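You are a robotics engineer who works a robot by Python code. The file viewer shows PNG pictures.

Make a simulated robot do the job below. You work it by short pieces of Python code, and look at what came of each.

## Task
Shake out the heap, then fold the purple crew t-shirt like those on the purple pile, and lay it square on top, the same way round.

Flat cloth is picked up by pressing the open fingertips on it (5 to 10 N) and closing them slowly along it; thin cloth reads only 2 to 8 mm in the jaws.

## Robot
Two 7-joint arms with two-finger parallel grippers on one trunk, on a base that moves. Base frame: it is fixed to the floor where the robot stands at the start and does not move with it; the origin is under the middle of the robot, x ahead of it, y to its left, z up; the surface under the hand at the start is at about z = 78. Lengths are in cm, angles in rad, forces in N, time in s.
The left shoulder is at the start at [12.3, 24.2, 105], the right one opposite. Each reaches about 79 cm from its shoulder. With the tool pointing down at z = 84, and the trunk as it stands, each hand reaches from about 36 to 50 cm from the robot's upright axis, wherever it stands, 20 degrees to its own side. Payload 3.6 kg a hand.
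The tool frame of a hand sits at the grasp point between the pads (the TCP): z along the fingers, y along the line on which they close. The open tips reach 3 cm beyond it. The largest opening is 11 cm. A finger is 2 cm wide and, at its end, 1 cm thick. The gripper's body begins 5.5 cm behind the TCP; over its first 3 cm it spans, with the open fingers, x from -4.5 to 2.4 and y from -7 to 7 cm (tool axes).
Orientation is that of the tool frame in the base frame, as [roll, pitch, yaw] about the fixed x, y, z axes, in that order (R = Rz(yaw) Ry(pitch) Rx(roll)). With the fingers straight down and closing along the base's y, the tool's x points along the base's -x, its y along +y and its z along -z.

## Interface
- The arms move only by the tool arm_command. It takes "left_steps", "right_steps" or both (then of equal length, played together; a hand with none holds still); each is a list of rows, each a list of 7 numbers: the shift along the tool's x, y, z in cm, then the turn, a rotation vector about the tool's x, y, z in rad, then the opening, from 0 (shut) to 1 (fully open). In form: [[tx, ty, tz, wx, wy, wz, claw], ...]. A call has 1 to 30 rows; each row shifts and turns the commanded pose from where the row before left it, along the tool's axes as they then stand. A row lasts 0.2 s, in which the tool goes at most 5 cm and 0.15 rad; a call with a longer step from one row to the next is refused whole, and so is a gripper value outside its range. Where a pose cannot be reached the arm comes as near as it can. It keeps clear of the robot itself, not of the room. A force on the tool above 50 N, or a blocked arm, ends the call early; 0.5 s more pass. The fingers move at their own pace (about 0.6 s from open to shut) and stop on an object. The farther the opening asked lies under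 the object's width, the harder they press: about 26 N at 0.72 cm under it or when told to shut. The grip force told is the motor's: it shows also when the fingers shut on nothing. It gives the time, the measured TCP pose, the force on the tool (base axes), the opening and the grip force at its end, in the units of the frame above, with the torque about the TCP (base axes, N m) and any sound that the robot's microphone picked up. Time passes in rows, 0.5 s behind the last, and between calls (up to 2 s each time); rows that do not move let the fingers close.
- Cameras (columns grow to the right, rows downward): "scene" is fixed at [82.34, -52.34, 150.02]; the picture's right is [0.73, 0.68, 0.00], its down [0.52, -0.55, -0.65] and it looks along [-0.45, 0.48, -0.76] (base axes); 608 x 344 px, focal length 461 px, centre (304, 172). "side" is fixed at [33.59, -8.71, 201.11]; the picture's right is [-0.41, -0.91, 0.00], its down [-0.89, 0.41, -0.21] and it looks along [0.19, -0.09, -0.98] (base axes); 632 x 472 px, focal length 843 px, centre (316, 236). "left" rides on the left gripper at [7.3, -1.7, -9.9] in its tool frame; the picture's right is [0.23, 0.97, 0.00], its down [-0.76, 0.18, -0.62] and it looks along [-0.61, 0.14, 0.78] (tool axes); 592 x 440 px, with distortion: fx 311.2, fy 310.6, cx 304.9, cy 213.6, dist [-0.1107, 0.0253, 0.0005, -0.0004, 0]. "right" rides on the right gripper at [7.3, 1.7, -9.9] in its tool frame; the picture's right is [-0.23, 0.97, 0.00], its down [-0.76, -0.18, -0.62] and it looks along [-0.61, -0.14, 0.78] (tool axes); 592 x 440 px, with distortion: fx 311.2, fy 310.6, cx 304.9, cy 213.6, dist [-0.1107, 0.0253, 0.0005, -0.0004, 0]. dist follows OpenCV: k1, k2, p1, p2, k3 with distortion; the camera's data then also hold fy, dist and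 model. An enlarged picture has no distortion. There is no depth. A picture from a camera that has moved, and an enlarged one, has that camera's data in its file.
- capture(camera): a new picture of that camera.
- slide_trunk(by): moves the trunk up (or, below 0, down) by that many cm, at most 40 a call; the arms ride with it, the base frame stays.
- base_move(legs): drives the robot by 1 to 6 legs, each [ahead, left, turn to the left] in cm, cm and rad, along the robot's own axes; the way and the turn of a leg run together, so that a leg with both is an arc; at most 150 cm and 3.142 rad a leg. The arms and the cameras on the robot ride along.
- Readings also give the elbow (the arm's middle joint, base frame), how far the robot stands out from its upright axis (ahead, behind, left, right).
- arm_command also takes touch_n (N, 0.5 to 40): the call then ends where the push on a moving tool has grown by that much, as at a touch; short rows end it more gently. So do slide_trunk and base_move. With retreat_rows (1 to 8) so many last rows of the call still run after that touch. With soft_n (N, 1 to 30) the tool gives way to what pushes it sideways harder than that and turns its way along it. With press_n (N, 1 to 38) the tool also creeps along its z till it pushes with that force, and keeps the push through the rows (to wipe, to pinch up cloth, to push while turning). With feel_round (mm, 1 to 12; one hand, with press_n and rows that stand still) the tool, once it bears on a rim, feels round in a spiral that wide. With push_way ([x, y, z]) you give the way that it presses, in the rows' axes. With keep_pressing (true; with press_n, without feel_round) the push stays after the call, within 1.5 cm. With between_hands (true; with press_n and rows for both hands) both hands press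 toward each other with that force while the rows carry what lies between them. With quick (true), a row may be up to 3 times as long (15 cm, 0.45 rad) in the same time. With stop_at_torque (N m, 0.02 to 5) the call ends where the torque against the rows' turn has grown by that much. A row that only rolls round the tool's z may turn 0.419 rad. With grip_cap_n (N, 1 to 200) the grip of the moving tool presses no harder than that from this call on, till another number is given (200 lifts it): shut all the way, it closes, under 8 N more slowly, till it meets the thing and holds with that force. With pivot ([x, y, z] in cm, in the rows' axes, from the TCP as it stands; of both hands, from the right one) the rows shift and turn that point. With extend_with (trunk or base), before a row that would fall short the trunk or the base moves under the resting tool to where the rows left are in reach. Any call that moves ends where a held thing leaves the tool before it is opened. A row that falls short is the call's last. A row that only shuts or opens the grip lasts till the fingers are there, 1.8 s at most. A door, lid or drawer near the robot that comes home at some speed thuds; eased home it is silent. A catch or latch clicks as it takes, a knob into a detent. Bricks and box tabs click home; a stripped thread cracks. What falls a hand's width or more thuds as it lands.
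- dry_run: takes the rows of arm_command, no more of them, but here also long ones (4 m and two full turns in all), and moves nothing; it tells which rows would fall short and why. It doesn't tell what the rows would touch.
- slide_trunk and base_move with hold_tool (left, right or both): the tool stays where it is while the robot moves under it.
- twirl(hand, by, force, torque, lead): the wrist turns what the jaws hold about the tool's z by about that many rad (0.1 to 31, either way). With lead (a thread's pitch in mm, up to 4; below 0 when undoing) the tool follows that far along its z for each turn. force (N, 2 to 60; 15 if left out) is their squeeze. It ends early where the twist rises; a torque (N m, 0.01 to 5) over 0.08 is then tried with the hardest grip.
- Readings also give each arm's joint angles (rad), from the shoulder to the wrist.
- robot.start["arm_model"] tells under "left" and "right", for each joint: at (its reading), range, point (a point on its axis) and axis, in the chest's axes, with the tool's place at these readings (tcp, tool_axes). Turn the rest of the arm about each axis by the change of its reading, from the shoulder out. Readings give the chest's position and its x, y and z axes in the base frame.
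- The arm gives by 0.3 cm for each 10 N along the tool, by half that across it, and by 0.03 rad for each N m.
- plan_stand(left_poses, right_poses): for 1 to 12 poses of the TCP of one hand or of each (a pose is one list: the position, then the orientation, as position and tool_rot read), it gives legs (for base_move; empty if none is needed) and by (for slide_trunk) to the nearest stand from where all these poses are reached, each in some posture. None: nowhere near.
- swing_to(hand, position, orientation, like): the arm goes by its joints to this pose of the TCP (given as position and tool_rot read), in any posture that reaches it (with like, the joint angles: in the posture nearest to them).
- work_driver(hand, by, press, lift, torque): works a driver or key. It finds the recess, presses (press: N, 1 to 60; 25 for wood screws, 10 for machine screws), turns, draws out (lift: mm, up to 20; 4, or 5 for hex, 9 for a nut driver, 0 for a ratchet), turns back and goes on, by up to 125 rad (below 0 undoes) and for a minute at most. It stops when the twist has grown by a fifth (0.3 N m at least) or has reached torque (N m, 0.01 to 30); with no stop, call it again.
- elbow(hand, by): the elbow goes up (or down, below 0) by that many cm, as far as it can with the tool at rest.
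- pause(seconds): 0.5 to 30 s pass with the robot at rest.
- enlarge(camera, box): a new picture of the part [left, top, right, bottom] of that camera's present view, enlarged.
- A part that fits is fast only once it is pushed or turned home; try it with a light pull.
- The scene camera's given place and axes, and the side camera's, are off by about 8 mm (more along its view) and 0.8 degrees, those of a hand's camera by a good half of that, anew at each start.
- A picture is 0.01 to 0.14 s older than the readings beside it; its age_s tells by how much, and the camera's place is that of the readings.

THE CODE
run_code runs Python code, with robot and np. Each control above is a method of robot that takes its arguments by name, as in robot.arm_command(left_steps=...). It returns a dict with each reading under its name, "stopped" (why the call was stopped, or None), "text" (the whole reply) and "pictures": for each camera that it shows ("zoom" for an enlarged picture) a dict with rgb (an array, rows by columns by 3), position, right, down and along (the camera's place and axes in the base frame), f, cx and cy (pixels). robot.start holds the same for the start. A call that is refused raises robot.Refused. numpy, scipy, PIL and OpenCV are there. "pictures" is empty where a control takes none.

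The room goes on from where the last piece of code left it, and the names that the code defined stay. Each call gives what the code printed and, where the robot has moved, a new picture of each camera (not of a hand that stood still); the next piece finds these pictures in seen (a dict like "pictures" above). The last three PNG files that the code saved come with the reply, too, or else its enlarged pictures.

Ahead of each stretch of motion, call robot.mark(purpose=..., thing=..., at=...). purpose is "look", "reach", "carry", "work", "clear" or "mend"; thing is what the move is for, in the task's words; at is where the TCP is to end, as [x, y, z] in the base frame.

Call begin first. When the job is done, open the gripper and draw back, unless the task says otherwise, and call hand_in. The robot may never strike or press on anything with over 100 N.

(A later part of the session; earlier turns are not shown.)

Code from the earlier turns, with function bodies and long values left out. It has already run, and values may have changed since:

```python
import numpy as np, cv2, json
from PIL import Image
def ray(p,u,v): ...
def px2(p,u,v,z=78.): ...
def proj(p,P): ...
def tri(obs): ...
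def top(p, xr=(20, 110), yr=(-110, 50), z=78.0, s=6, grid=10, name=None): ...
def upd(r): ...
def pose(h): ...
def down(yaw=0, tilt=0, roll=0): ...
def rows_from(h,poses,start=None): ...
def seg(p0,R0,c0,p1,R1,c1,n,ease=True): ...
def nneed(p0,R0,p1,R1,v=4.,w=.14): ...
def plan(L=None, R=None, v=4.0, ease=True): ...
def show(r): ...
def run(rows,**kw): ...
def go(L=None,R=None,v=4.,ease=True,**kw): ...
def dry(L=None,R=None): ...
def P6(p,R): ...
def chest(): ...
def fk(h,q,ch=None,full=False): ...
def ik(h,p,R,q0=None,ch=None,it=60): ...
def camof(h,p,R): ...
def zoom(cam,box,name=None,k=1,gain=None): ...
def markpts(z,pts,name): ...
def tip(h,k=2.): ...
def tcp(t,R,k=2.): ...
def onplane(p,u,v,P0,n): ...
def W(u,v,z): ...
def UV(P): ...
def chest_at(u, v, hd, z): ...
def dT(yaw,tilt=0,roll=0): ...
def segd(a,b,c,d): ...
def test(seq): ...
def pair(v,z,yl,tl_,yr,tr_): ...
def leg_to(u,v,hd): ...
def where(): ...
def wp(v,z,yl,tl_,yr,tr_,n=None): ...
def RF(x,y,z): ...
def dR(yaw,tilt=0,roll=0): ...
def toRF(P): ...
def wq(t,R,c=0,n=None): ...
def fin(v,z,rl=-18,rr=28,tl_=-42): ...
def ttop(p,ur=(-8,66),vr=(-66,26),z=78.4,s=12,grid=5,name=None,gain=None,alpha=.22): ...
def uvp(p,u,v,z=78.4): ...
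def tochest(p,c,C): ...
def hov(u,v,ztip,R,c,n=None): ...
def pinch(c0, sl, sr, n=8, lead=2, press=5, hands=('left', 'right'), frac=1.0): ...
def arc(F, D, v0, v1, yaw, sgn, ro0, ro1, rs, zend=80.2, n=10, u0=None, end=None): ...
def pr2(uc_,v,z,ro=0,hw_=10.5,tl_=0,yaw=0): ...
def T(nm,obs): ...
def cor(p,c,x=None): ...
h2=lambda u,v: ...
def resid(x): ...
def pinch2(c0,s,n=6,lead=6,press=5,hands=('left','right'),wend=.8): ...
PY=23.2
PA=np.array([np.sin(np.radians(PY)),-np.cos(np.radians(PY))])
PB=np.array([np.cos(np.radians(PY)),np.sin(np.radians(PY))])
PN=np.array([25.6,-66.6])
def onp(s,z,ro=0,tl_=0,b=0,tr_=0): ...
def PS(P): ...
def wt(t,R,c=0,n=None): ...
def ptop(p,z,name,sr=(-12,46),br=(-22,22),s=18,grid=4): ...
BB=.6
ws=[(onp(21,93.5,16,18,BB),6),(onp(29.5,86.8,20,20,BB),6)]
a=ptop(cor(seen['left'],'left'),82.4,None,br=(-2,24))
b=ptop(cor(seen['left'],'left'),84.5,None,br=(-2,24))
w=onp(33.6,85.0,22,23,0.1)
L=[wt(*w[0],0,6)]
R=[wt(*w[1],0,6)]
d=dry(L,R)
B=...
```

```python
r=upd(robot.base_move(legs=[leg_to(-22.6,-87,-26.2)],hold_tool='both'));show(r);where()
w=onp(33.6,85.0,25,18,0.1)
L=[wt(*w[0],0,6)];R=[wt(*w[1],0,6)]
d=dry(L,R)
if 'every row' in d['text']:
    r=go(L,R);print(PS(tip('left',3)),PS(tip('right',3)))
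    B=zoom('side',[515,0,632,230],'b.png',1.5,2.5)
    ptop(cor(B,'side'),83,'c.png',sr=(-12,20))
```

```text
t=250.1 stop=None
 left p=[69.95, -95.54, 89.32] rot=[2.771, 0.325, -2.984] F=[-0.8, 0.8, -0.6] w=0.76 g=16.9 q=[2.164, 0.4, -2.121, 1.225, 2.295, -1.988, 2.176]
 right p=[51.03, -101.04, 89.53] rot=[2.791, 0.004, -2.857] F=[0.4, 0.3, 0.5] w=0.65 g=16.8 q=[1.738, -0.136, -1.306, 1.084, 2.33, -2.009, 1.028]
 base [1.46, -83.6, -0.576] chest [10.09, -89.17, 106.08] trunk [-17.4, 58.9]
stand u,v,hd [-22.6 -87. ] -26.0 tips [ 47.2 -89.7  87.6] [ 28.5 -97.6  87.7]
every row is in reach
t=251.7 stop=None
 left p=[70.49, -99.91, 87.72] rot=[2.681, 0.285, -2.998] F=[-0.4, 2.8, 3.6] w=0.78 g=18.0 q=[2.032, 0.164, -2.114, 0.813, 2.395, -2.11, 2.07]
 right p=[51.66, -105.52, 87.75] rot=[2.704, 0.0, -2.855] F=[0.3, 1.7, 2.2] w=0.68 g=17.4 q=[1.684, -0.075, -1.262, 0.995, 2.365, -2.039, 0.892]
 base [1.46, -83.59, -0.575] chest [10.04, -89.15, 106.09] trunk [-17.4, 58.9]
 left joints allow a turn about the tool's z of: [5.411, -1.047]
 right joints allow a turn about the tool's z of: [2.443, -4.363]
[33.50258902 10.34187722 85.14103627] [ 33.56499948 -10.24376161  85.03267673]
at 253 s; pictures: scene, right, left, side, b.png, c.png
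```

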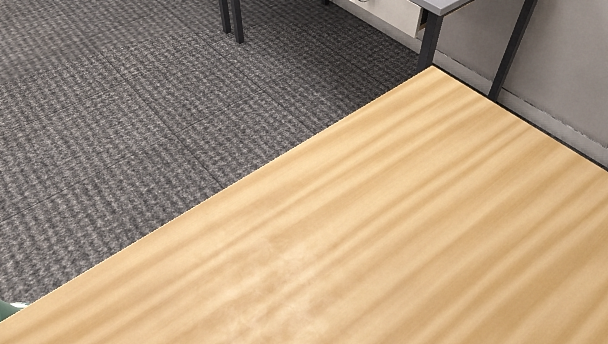

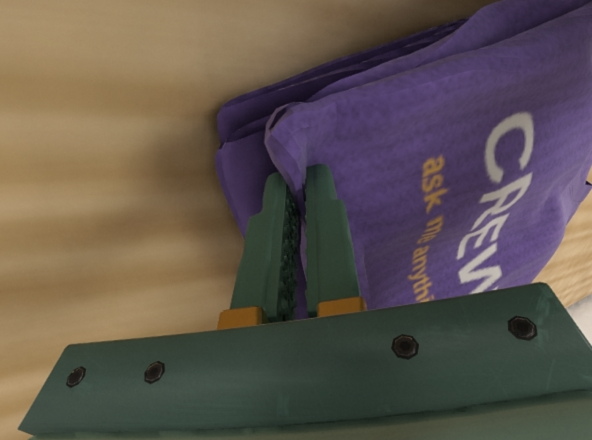

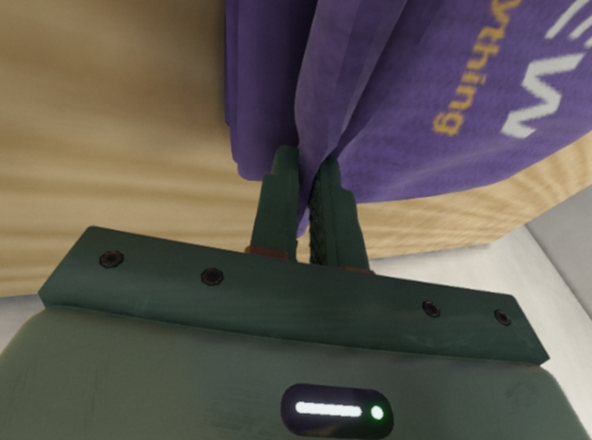

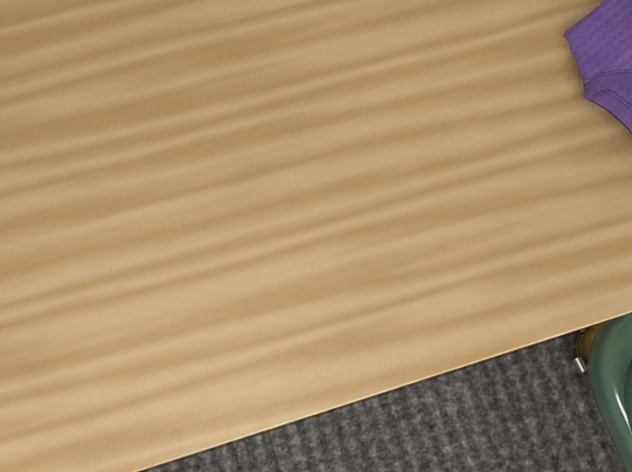

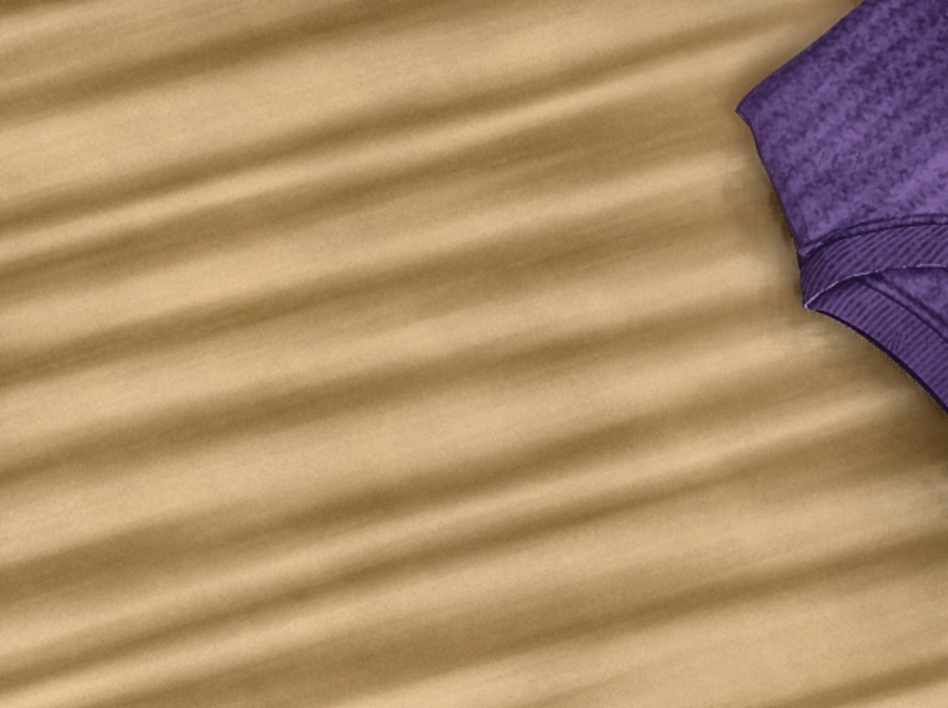

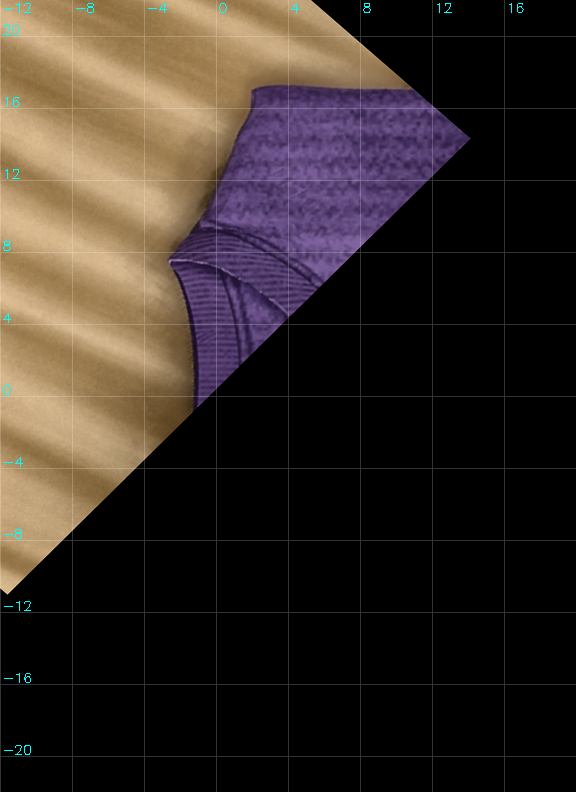

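```python
w0=onp(34.3,85.4,25,18,-.2);w1=onp(34.6,86.0,25,18,-.2);w2=onp(37.5,90,18,18,-.2)
L=[wt(*w0[0],0,2),wt(*w1[0],.24,3),wt(*w2[0],.26,4)];R=[wt(*w0[1],0,2),wt(*w1[1],.24,3),wt(*w2[1],.26,4)]
# draw back to where both cameras overlook the pile
L+=[(W(42,-72,108),dT(-5,15),.8)];R+=[(W(16,-100,108),dT(15,0),.8)]
d=dry(L,R)
if 'every row' in d['text']:
    robot.mark(purpose='clear',thing='folded t-shirt',at=list(map(float,L[-1][0])))
    r=go(L,R);where()
```

```text
every row is in reach
t=260.5 stop=None
 left p=[67.46, -76.48, 107.75] rot=[-3.133, 0.264, 2.936] F=[-0.2, 0.3, -0.5] w=8.78 g=0.1 q=[2.625, 1.194, -1.862, 1.733, 2.498, -2.217, 1.662]
 right p=[38.08, -101.22, 107.87] rot=[3.138, 0.002, -3.002] F=[-0.1, 0.0, 0.0] w=8.8 g=0.1 q=[2.363, 0.061, -1.408, 1.607, 2.824, -2.133, 1.648]
 base [1.46, -83.59, -0.576] chest [10.1, -89.19, 106.04] trunk [-17.4, 58.9]
 left joints allow a turn about the tool's z of: [5.061, -1.396]
 right joints allow a turn about the tool's z of: [1.571, -4.887]
stand u,v,hd [-22.6 -87. ] -26.0 tips [ 42.6 -72.  105.8] [  15.9 -100.   105.9]
at 260 s; pictures: scene, right, left, side
```

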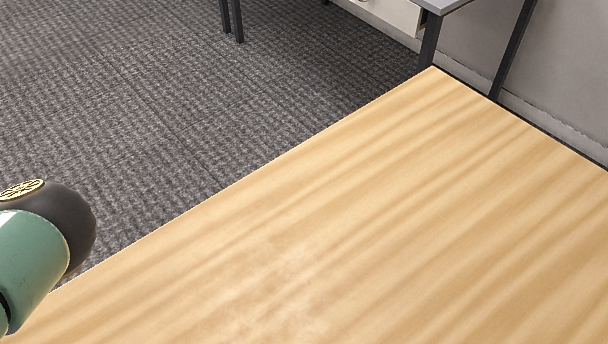

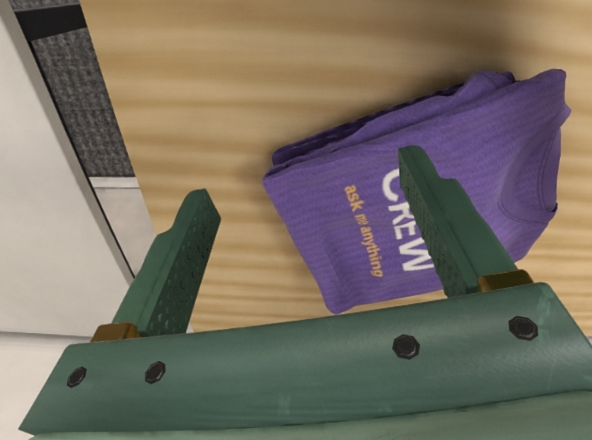

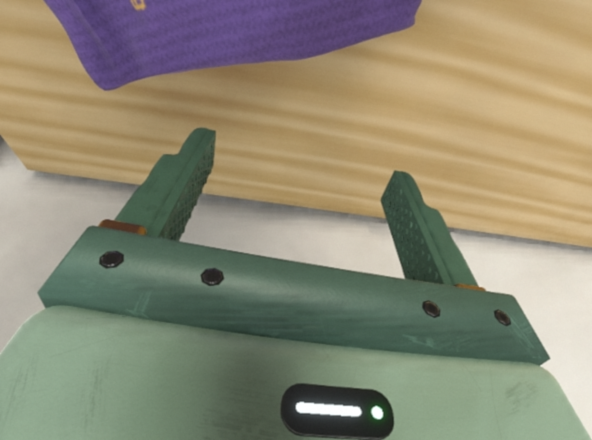

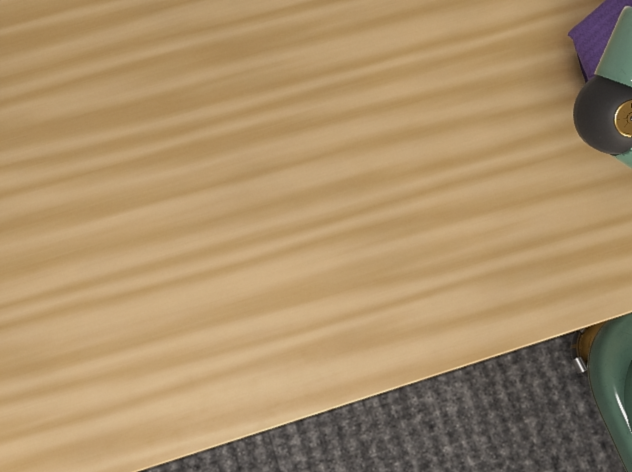

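```python
FN=dict(seen)
A=zoom('right',[245,50,592,330],'a.png',2.2,1.5)
B=zoom('left',[30,0,440,130],'b.png',2,2)
ptop(cor(seen['right'],'right'),85,'c.png')
```

```text
at 260 s; pictures: a.png, b.png, c.png
```

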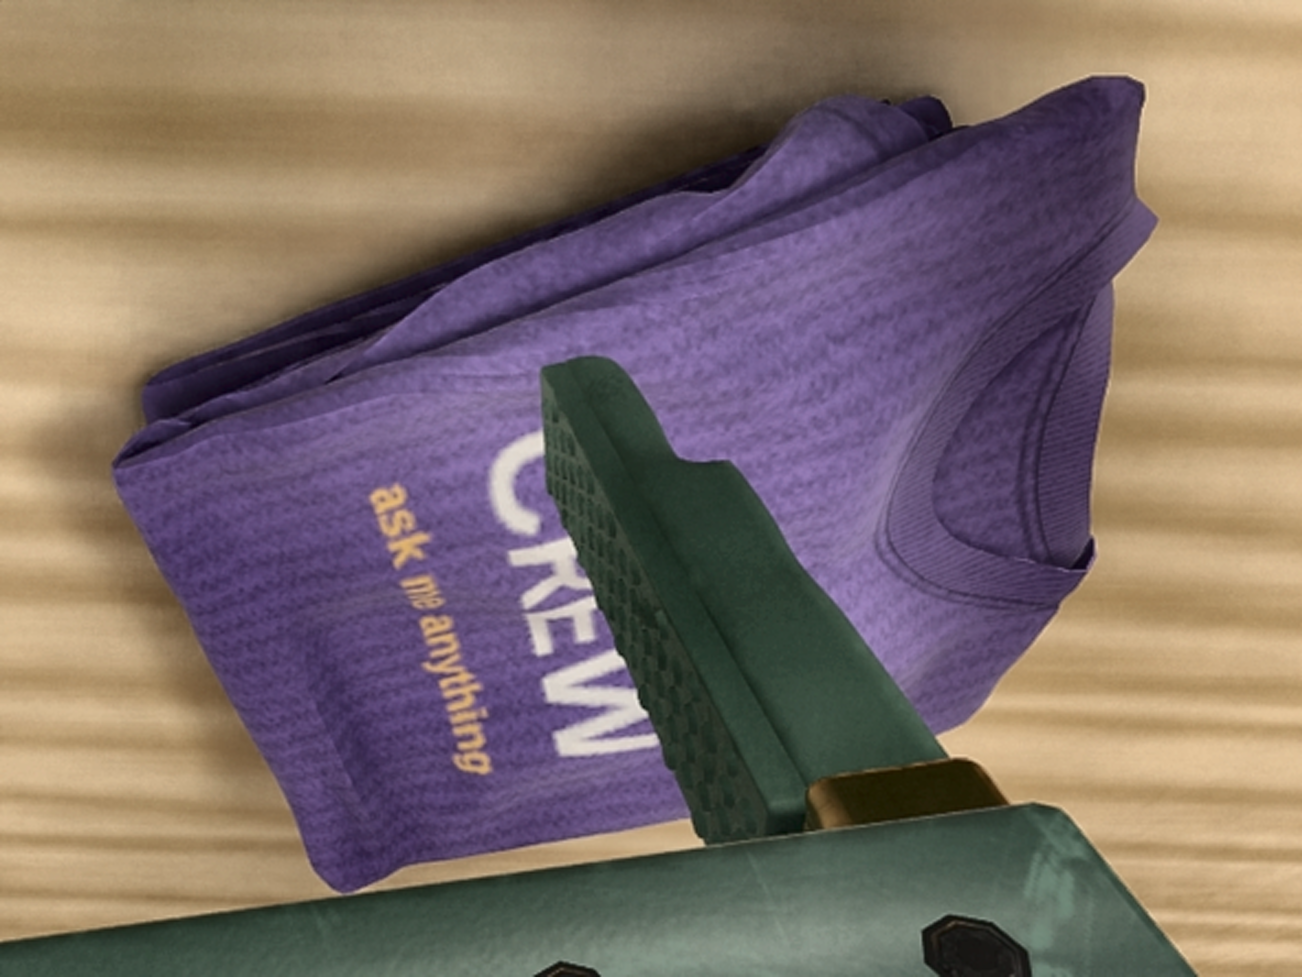

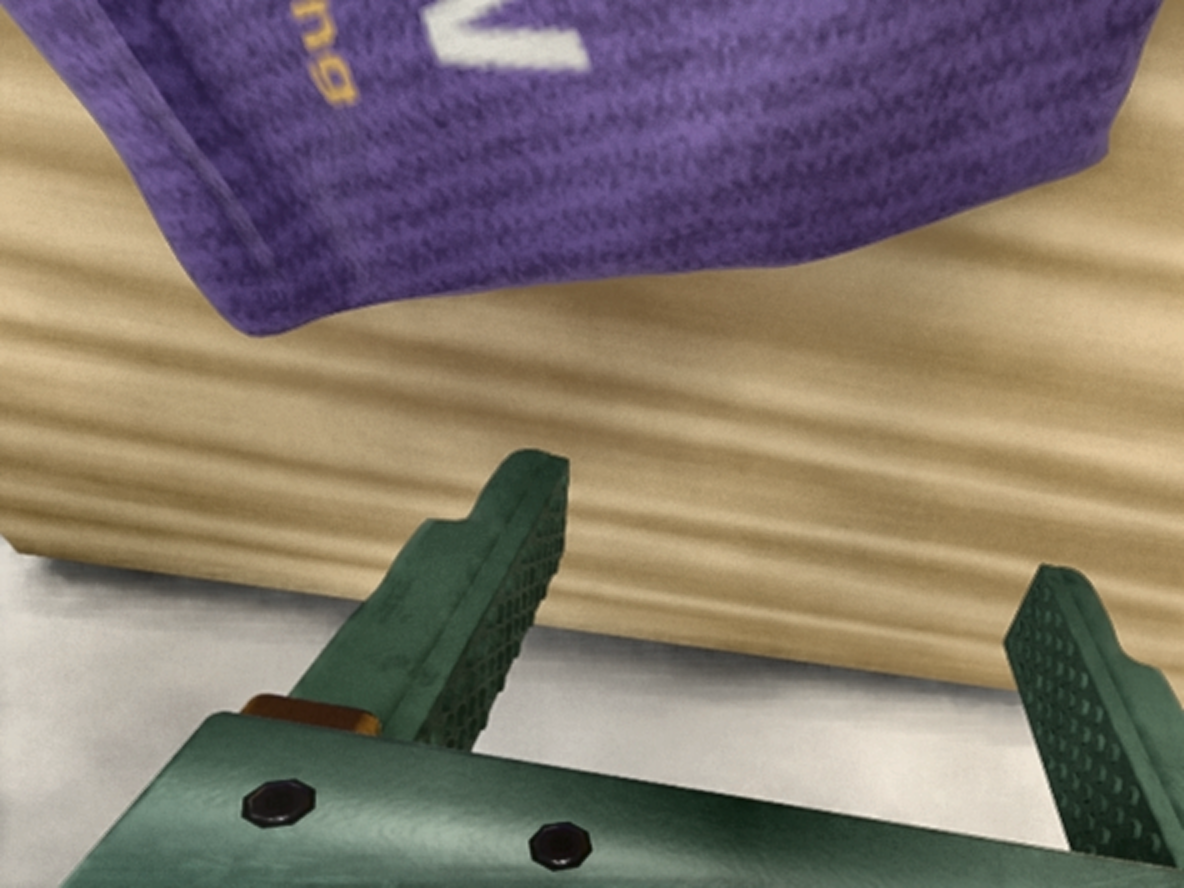

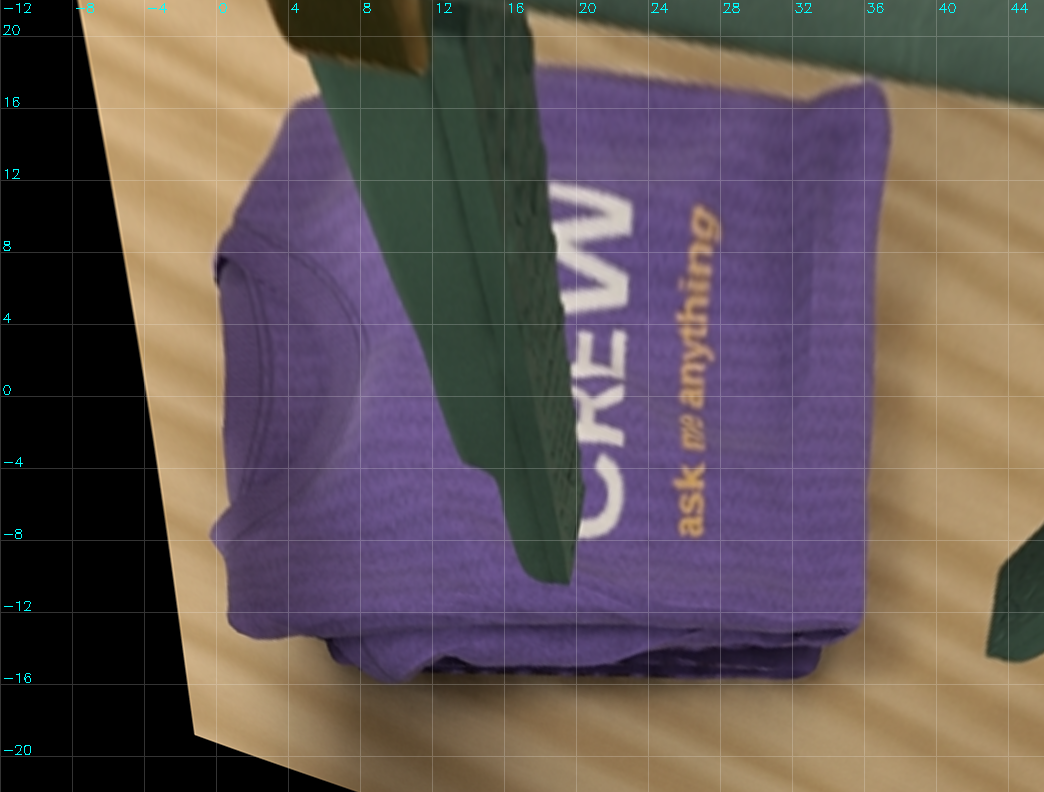

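```python
where()
P={}
for c in ('scene','side','left','right'):
    r=robot.capture(camera=c); P[c]=r['pictures'][c]
from PIL import Image
Image.fromarray(P['scene']['rgb']).resize((1216,688)).save('/tmp/a_scene.png')
Image.fromarray(P['side']['rgb']).resize((1264,944)).save('/tmp/a_side.png')
Image.fromarray(np.hstack([P['left']['rgb'],P['right']['rgb']])).save('/tmp/a_hands.png')
```

```text
stand u,v,hd [-22.6 -87. ] -26.0 tips [ 42.6 -72.  105.8] [  15.9 -100.   105.9]
at 260 s; pictures: a_scene.png, a_side.png, a_hands.png
```

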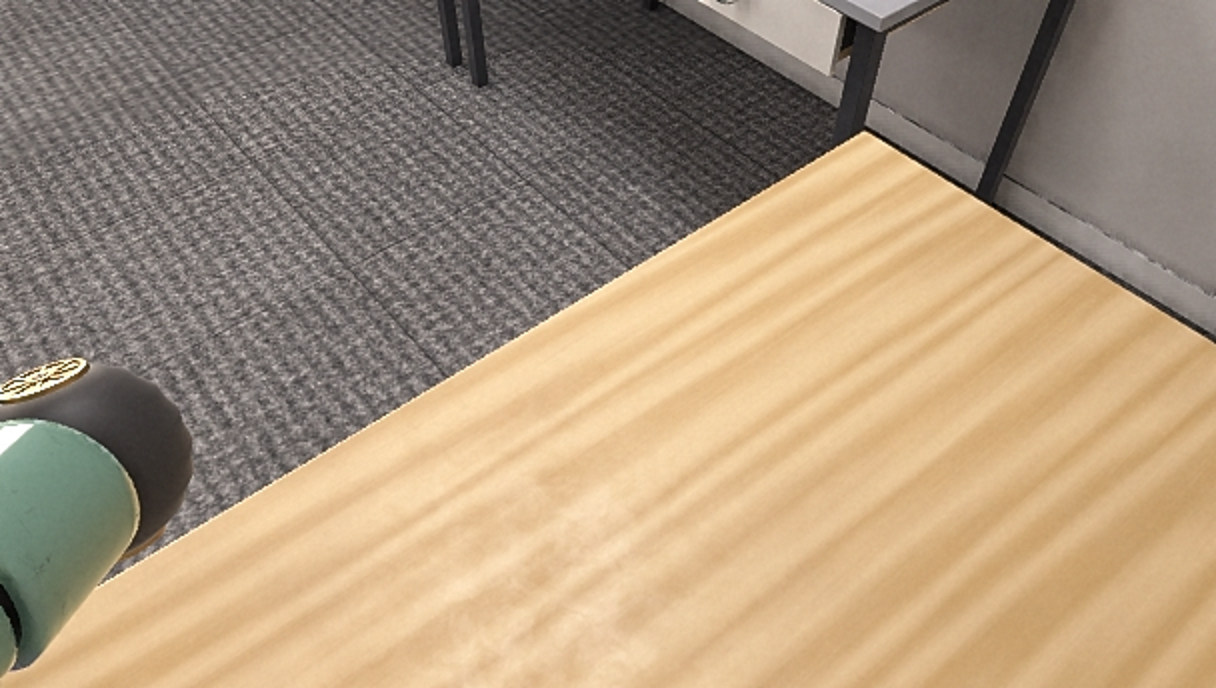

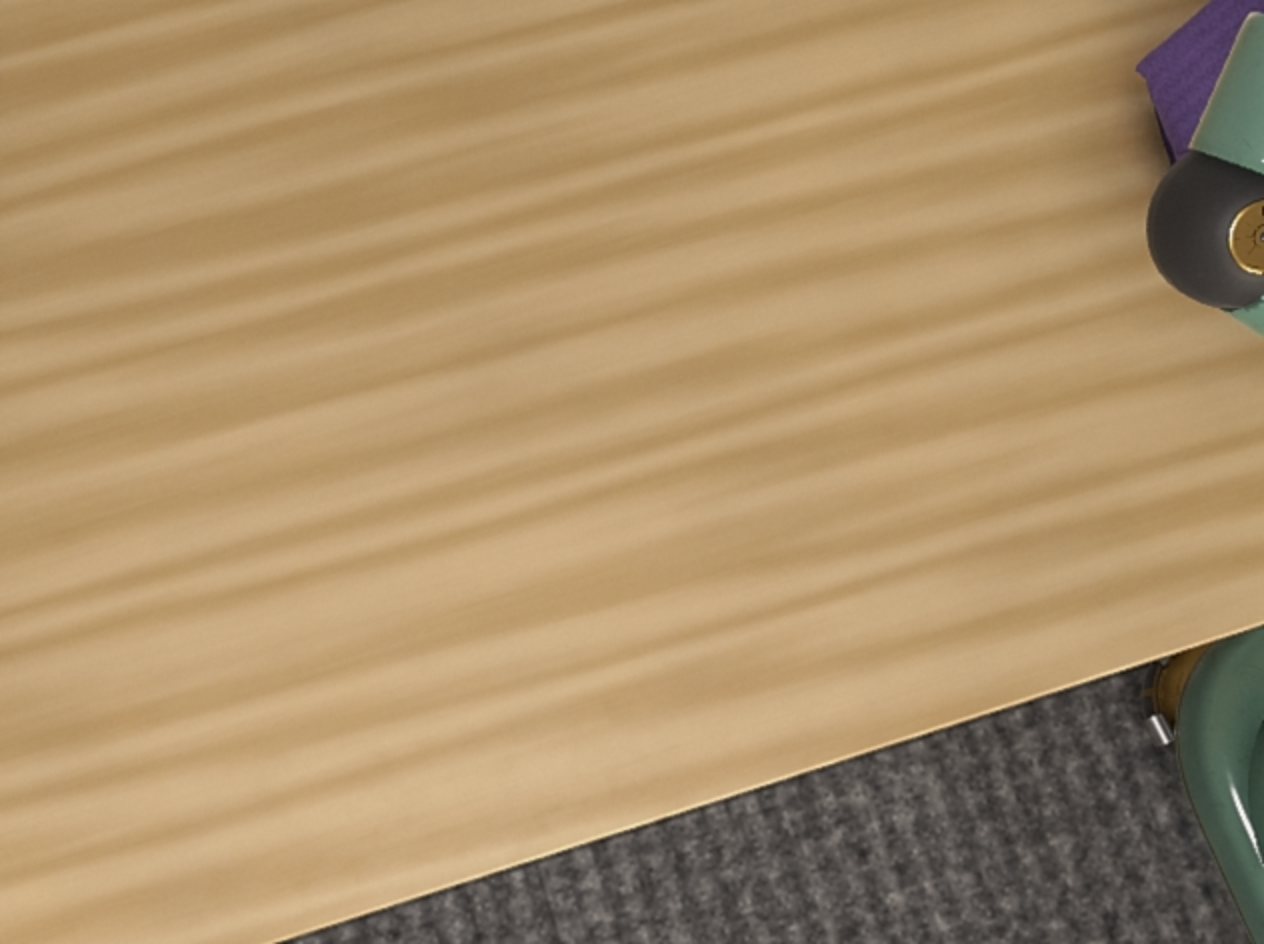

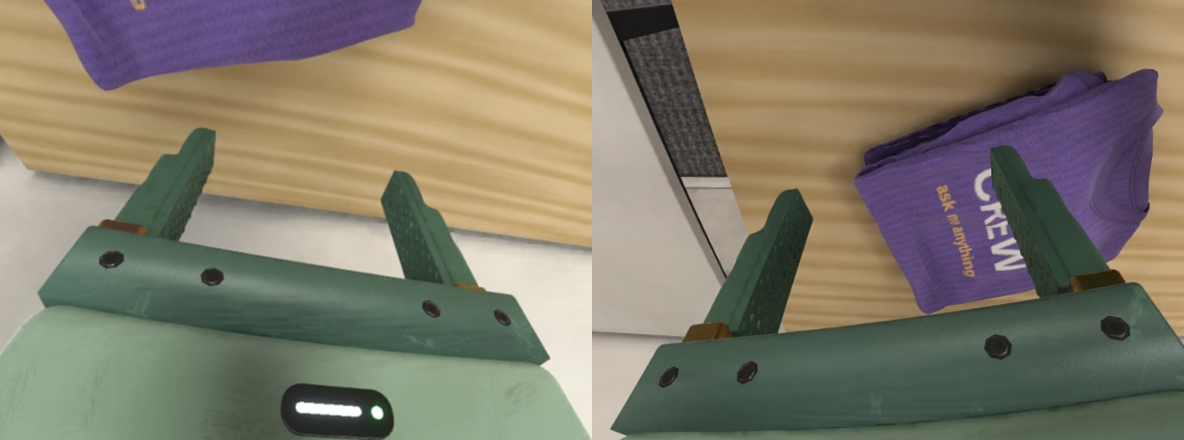

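```python
zr=zoom('right',[250,40,592,330],'/tmp/zr.png',2,gain=2.0)
zl=zoom('left',[30,0,450,130],'/tmp/zl.png',2,gain=2.0)
a=ptop(cor(P['right'],'right'),85,None); b=ptop(cor(P['left'],'left'),85,None)
Image.fromarray(np.vstack([a,b])).save('/tmp/rect.png')
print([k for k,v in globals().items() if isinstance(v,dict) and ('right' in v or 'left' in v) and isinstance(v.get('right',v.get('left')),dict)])
```

```text
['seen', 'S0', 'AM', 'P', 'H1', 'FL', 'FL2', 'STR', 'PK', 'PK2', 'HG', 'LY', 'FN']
at 260 s; pictures: zr.png, zl.png, rect.png
```

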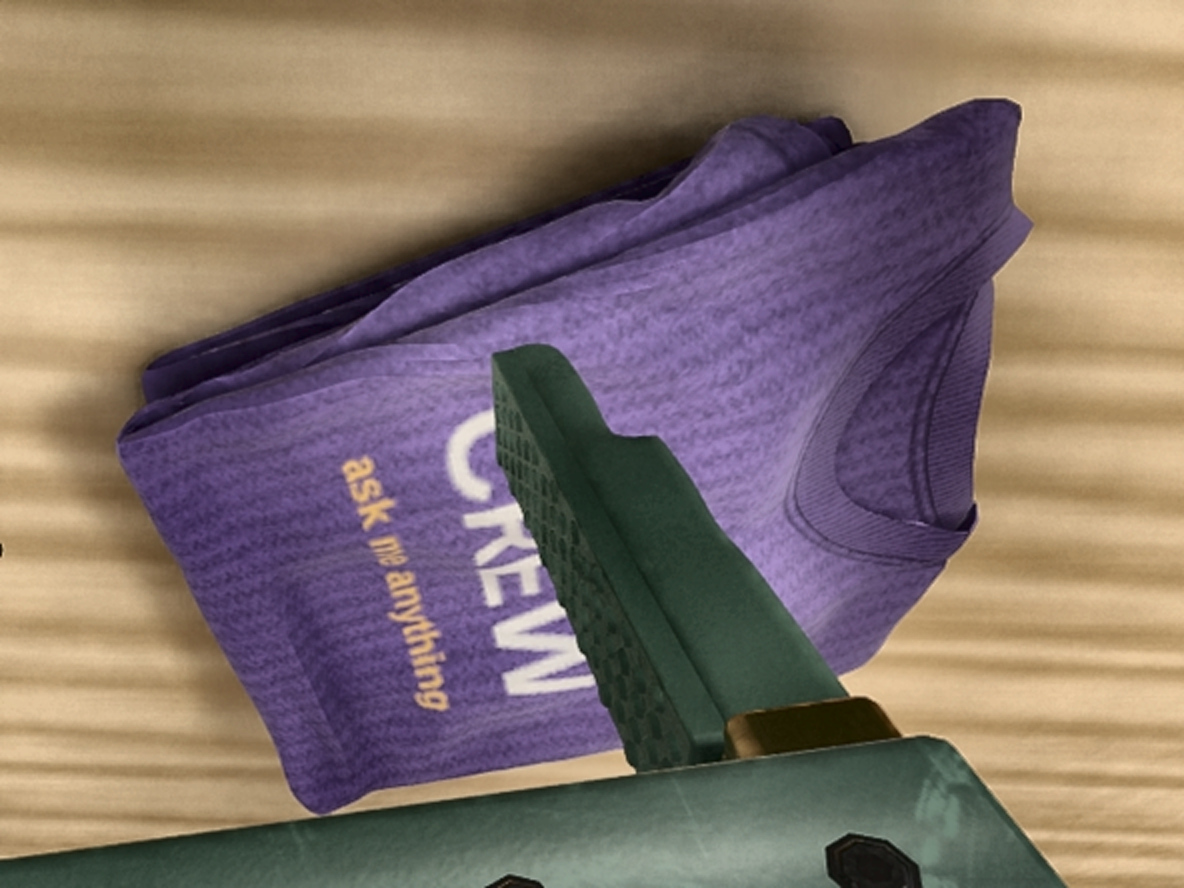

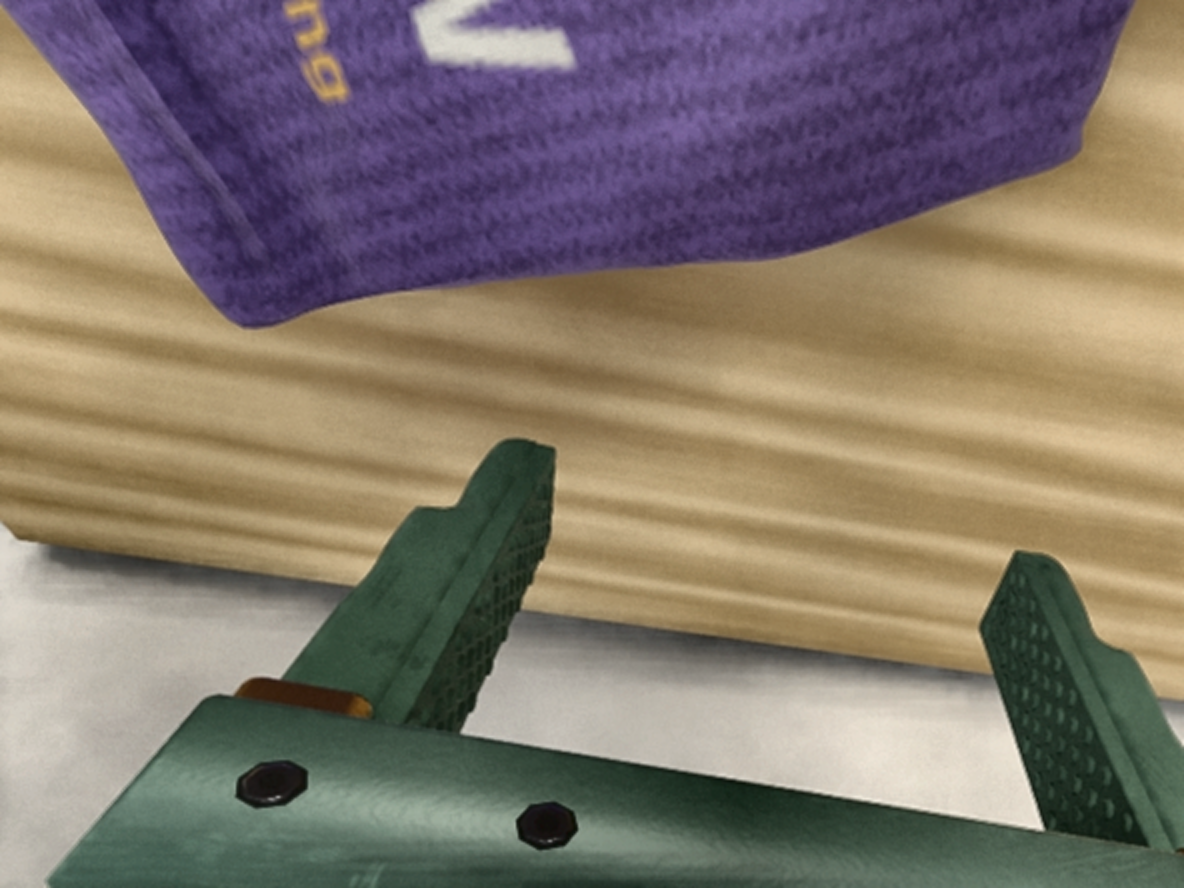

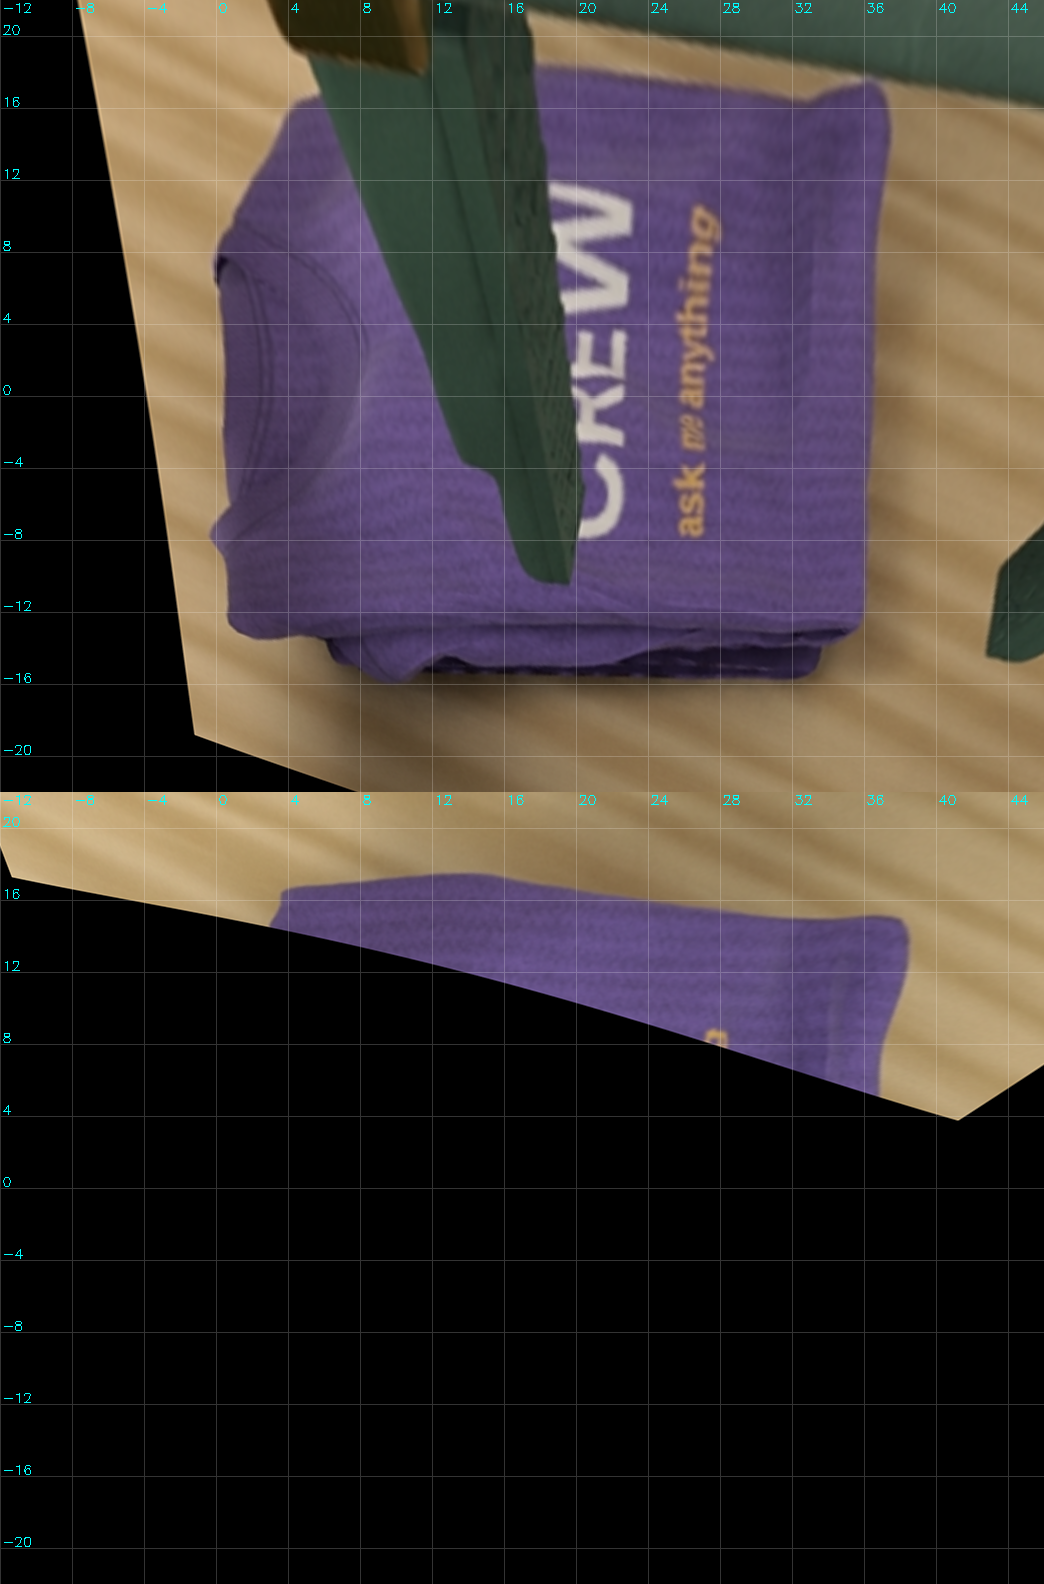

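```python
def zc(z,c):
    z=dict(z); p=P[c]; z['M0']=np.array([p['right'],p['down'],p['along']],float).T; return cor(z,c)
ZR,ZL=zc(zr,'right'),zc(zl,'left')
for n,a,b in [('W bottom end',(508,692),(429,64)),('g tail',(447,709),(345,98)),('far fold corner',(318,810),(250,326)),('far shoulder',(864,662),(1081,150))]:
    X,e=tri([(ZR,*a),(ZL,*b)]); print(n,PS(X).round(1),np.round(e,2))
S=cor(P['side'],'side')
X,e=tri([(ZR,864,662),(ZL,1081,150),(S,1137/2,68/2)]); print('shoulder3',PS(X).round(1),np.round(e,2))
X,e=tri([(ZL,1081,150),(S,1137/2,68/2)]); print('shoulder L+side',PS(X).round(1),np.round(e,2))
zs=zoom('side',[540,0,632,100],'/tmp/zs.png',1,gain=2.0)
ims=[]
for nm in ('S0','H1','FL','STR','PK','PK2','HG','LY'):
    d=globals()[nm]
    if 'side' in d and 'rgb' in d['side']:
        im=cv2.resize(d['side']['rgb'][0:130,532:632],None,fx=3,fy=3,interpolation=cv2.INTER_CUBIC).copy(); cv2.putText(im,nm,(5,20),0,.7,(255,255,255),2); ims.append(im)
im=cv2.resize(P['side']['rgb'][0:130,532:632],None,fx=3,fy=3,interpolation=cv2.INTER_CUBIC).copy(); ims.append(im)
while len(ims)%5: ims.append(np.zeros_like(im))
Image.fromarray(np.vstack([np.hstack(ims[i:i+5]) for i in range(0,len(ims),5)])).save('/tmp/sides.png')
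rows=[]
for nm in ('PK2','HG','LY'):
    d=globals()[nm]; rows.append(np.hstack([d[c]['rgb'] if c in d else np.zeros((440,592,3),'u1') for c in('left','right')]))
Image.fromarray(np.vstack(rows)).save('/tmp/old.png')
```

```text
W bottom end [23.1  8.4 86.8] [0.01 0.01]
g tail [26.4  8.6 86.7] [0.02 0.02]
far fold corner [35.8 14.2 86.9] [0. 0.]
far shoulder [ 3.8 16.8 84.5] [0.32 0.32]
shoulder3 [ 3.3 17.1 83.6] [0.82 0.07 0.83]
shoulder L+side [ 3.1 17.  82.8] [0.36 0.36]
at 260 s; pictures: zs.png, sides.png, old.png
```

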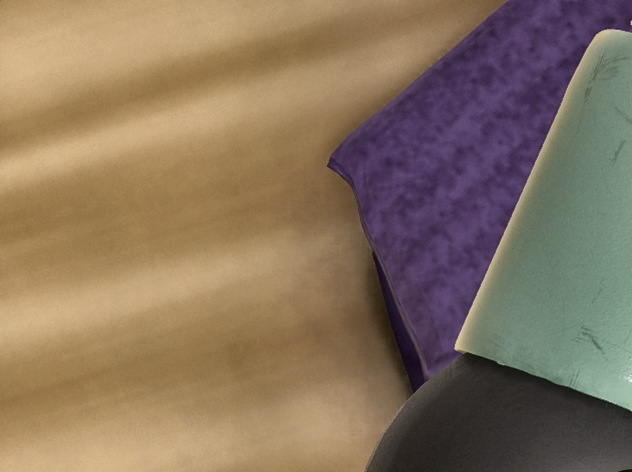

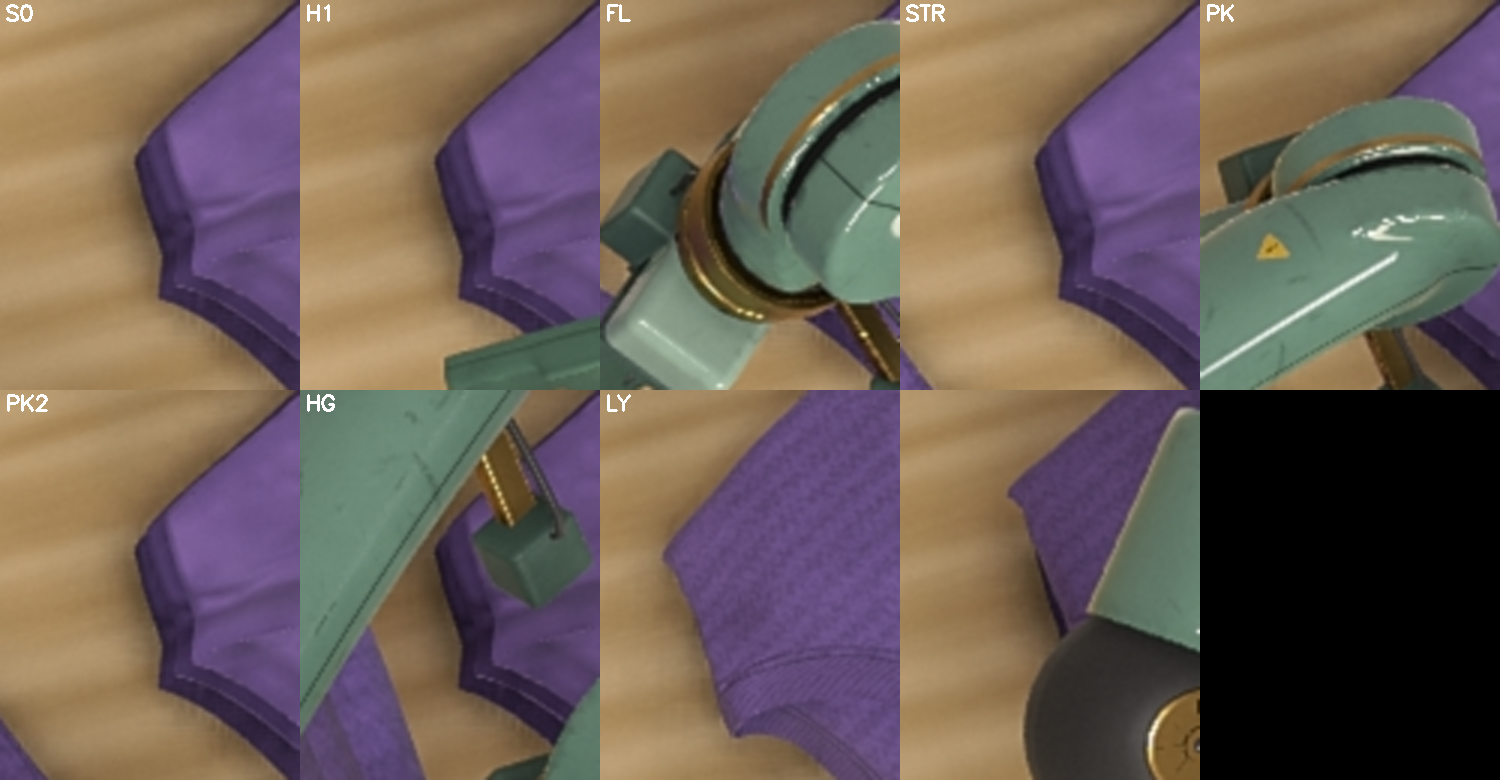

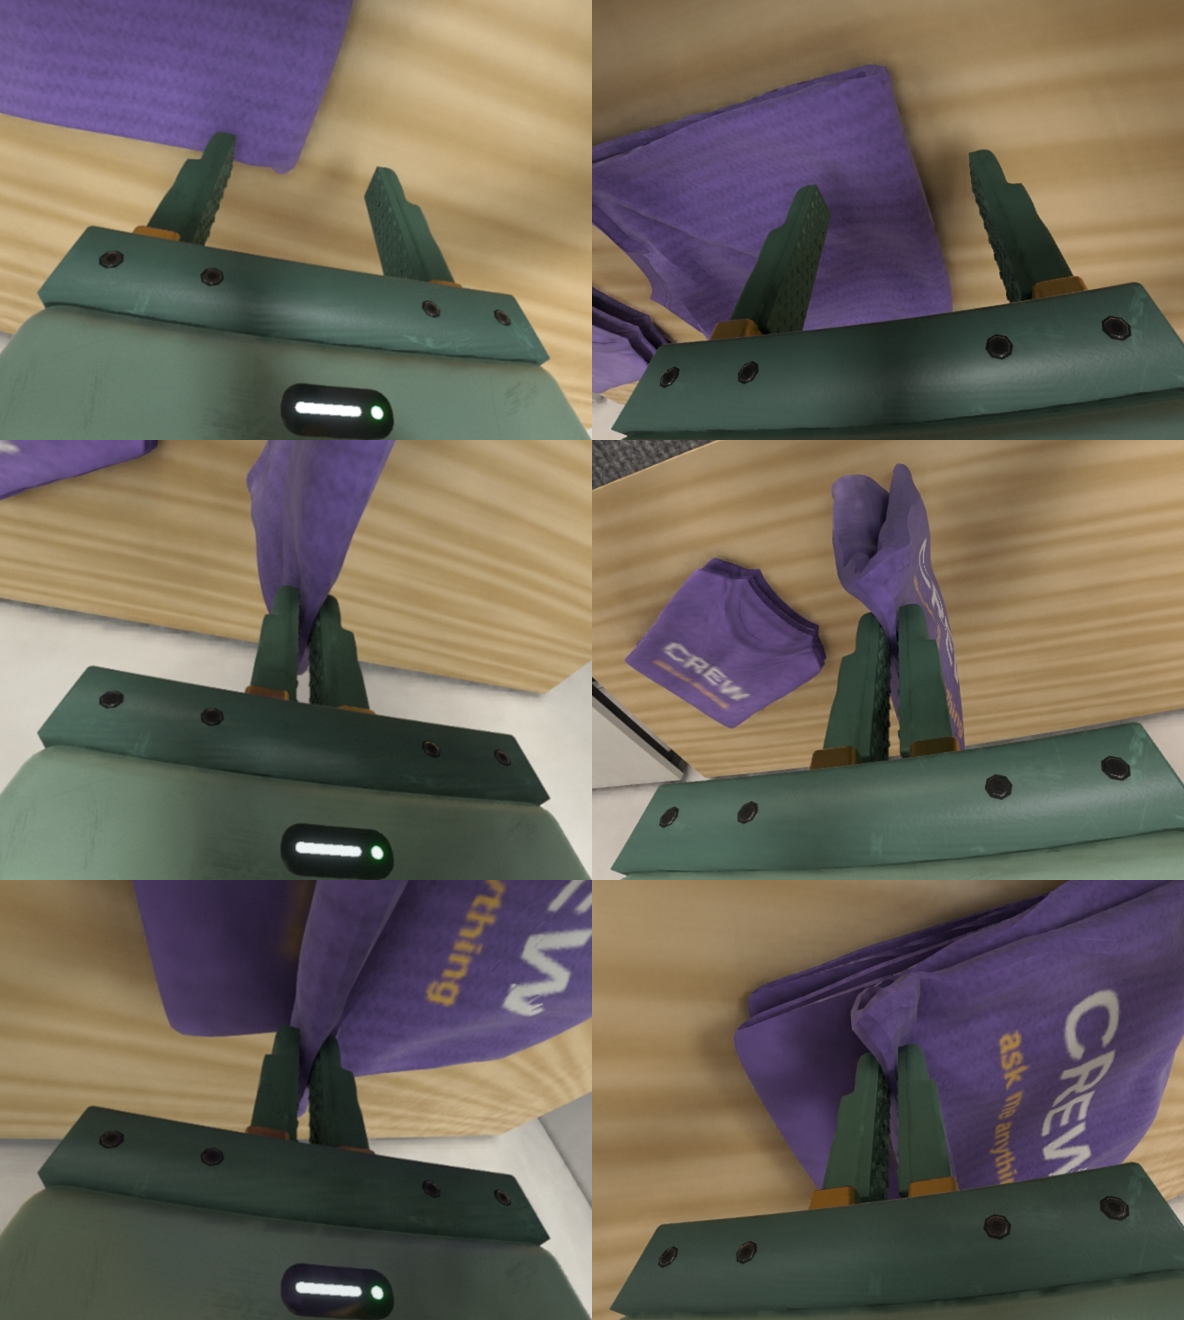

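```python
def PP(s,b,z): return W(*(PN+s*PA+b*PB),z)
for h in('left','right'):
    p,R=pose(h); print(h,PS(p).round(1),'axes in pile frame',[(PS(p+R.apply(e))-PS(p)).round(2) for e in np.eye(3)], 'cam',PS(np.array(P[h]['position'])).round(1))
for tl in (8,12,16):
    RL=dT(PY,tl); RR=dT(PY,0)
    L=[wt(PP(11,22.5,92),RL,.8),wt(PP(11,22,81.5),RL,.8),wt(PP(11,15.8,81.5),RL,.8)]
    Rr=[wt(PP(14,-19.5,92),RR,.8),wt(PP(14,-19,81.5),RR,.8),wt(PP(14,-14.3,81.5),RR,.8)]
    print(tl,(PS(PP(0,0,80)+RL.apply([0,0,1]))-PS(PP(0,0,80))).round(2)); dry(L,Rr)
```

```text
left [ 11.4  13.1 107.8] axes in pile frame [array([-0.45, -0.85, -0.26]), array([-0.88,  0.47, -0.01]), array([ 0.13,  0.23, -0.97])] cam [  8.2   3.8 115.4]
right [ 26.9 -22.1 107.9] axes in pile frame [array([-0.14, -0.99, -0.  ]), array([-0.99,  0.14,  0.  ]), array([-0.,  0., -1.])] cam [ 24.1 -29.1 117.8]
8 [ 0.    0.14 -0.99]
every row is in reach
12 [-0.    0.21 -0.98]
every row is in reach
16 [ 0.    0.28 -0.96]
every row is in reach
at 260 s; pictures: scene, side
```

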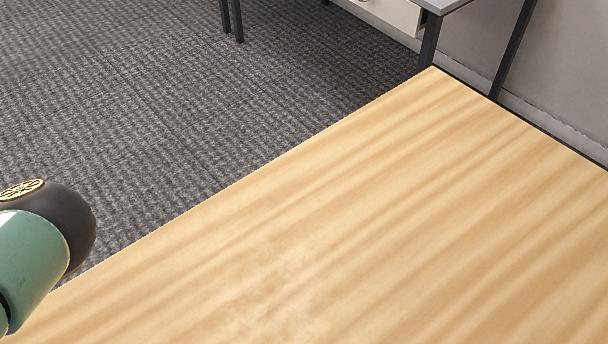

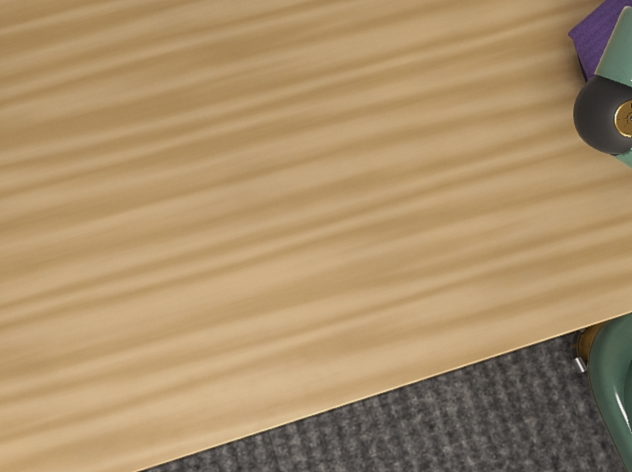

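```python
RL=dT(PY,7); RR=dT(PY,0)
L=[wt(PP(11,21.5,92),RL,.8),wt(PP(11,21.3,81.6),RL,.8)]
Rr=[wt(PP(14,-19.7,92),RR,.8),wt(PP(14,-19.3,81.6),RR,.8)]
d=dry(L,Rr)
if 'every row' in d['text']:
    robot.mark(purpose='reach',thing='side edges of the purple crew t-shirt on the pile',at=[float(x) for x in L[-1][0]])
    rows=plan(L,Rr,3.5,False); print(len(rows['left_steps']))
    # keep the last part of the descent gentle
    rows=plan([L[0]+(5,),L[1]+(5,)],[Rr[0]+(5,),Rr[1]+(5,)],3.5,False)
    r=run(rows)
    for h in('left','right'): print(h,PS(tip(h,3)).round(1))
```

```text
every row is in reach
11
t=263.0 stop=None
 left p=[74.88, -73.81, 84.58] rot=[3.136, 0.12, -2.861] F=[-0.3, 0.2, -0.3] w=8.78 g=0.3 q=[2.079, 1.173, -1.939, 1.491, 2.047, -1.641, 1.663]
 right p=[37.18, -88.07, 84.61] rot=[-3.136, -0.004, -2.861] F=[-0.1, -0.2, 0.0] w=8.8 g=0.0 q=[1.899, -0.316, -1.655, 1.662, 2.155, -1.782, 1.672]
 base [1.46, -83.59, -0.576] chest [10.1, -89.17, 106.04] trunk [-17.4, 58.9]
 left joints allow a turn about the tool's z of: [4.712, -1.396]
 right joints allow a turn about the tool's z of: [1.571, -5.236]
left [10.9 21.3 81.6]
right [ 14.  -19.3  81.6]
at 263 s; pictures: scene, right, left, side
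```

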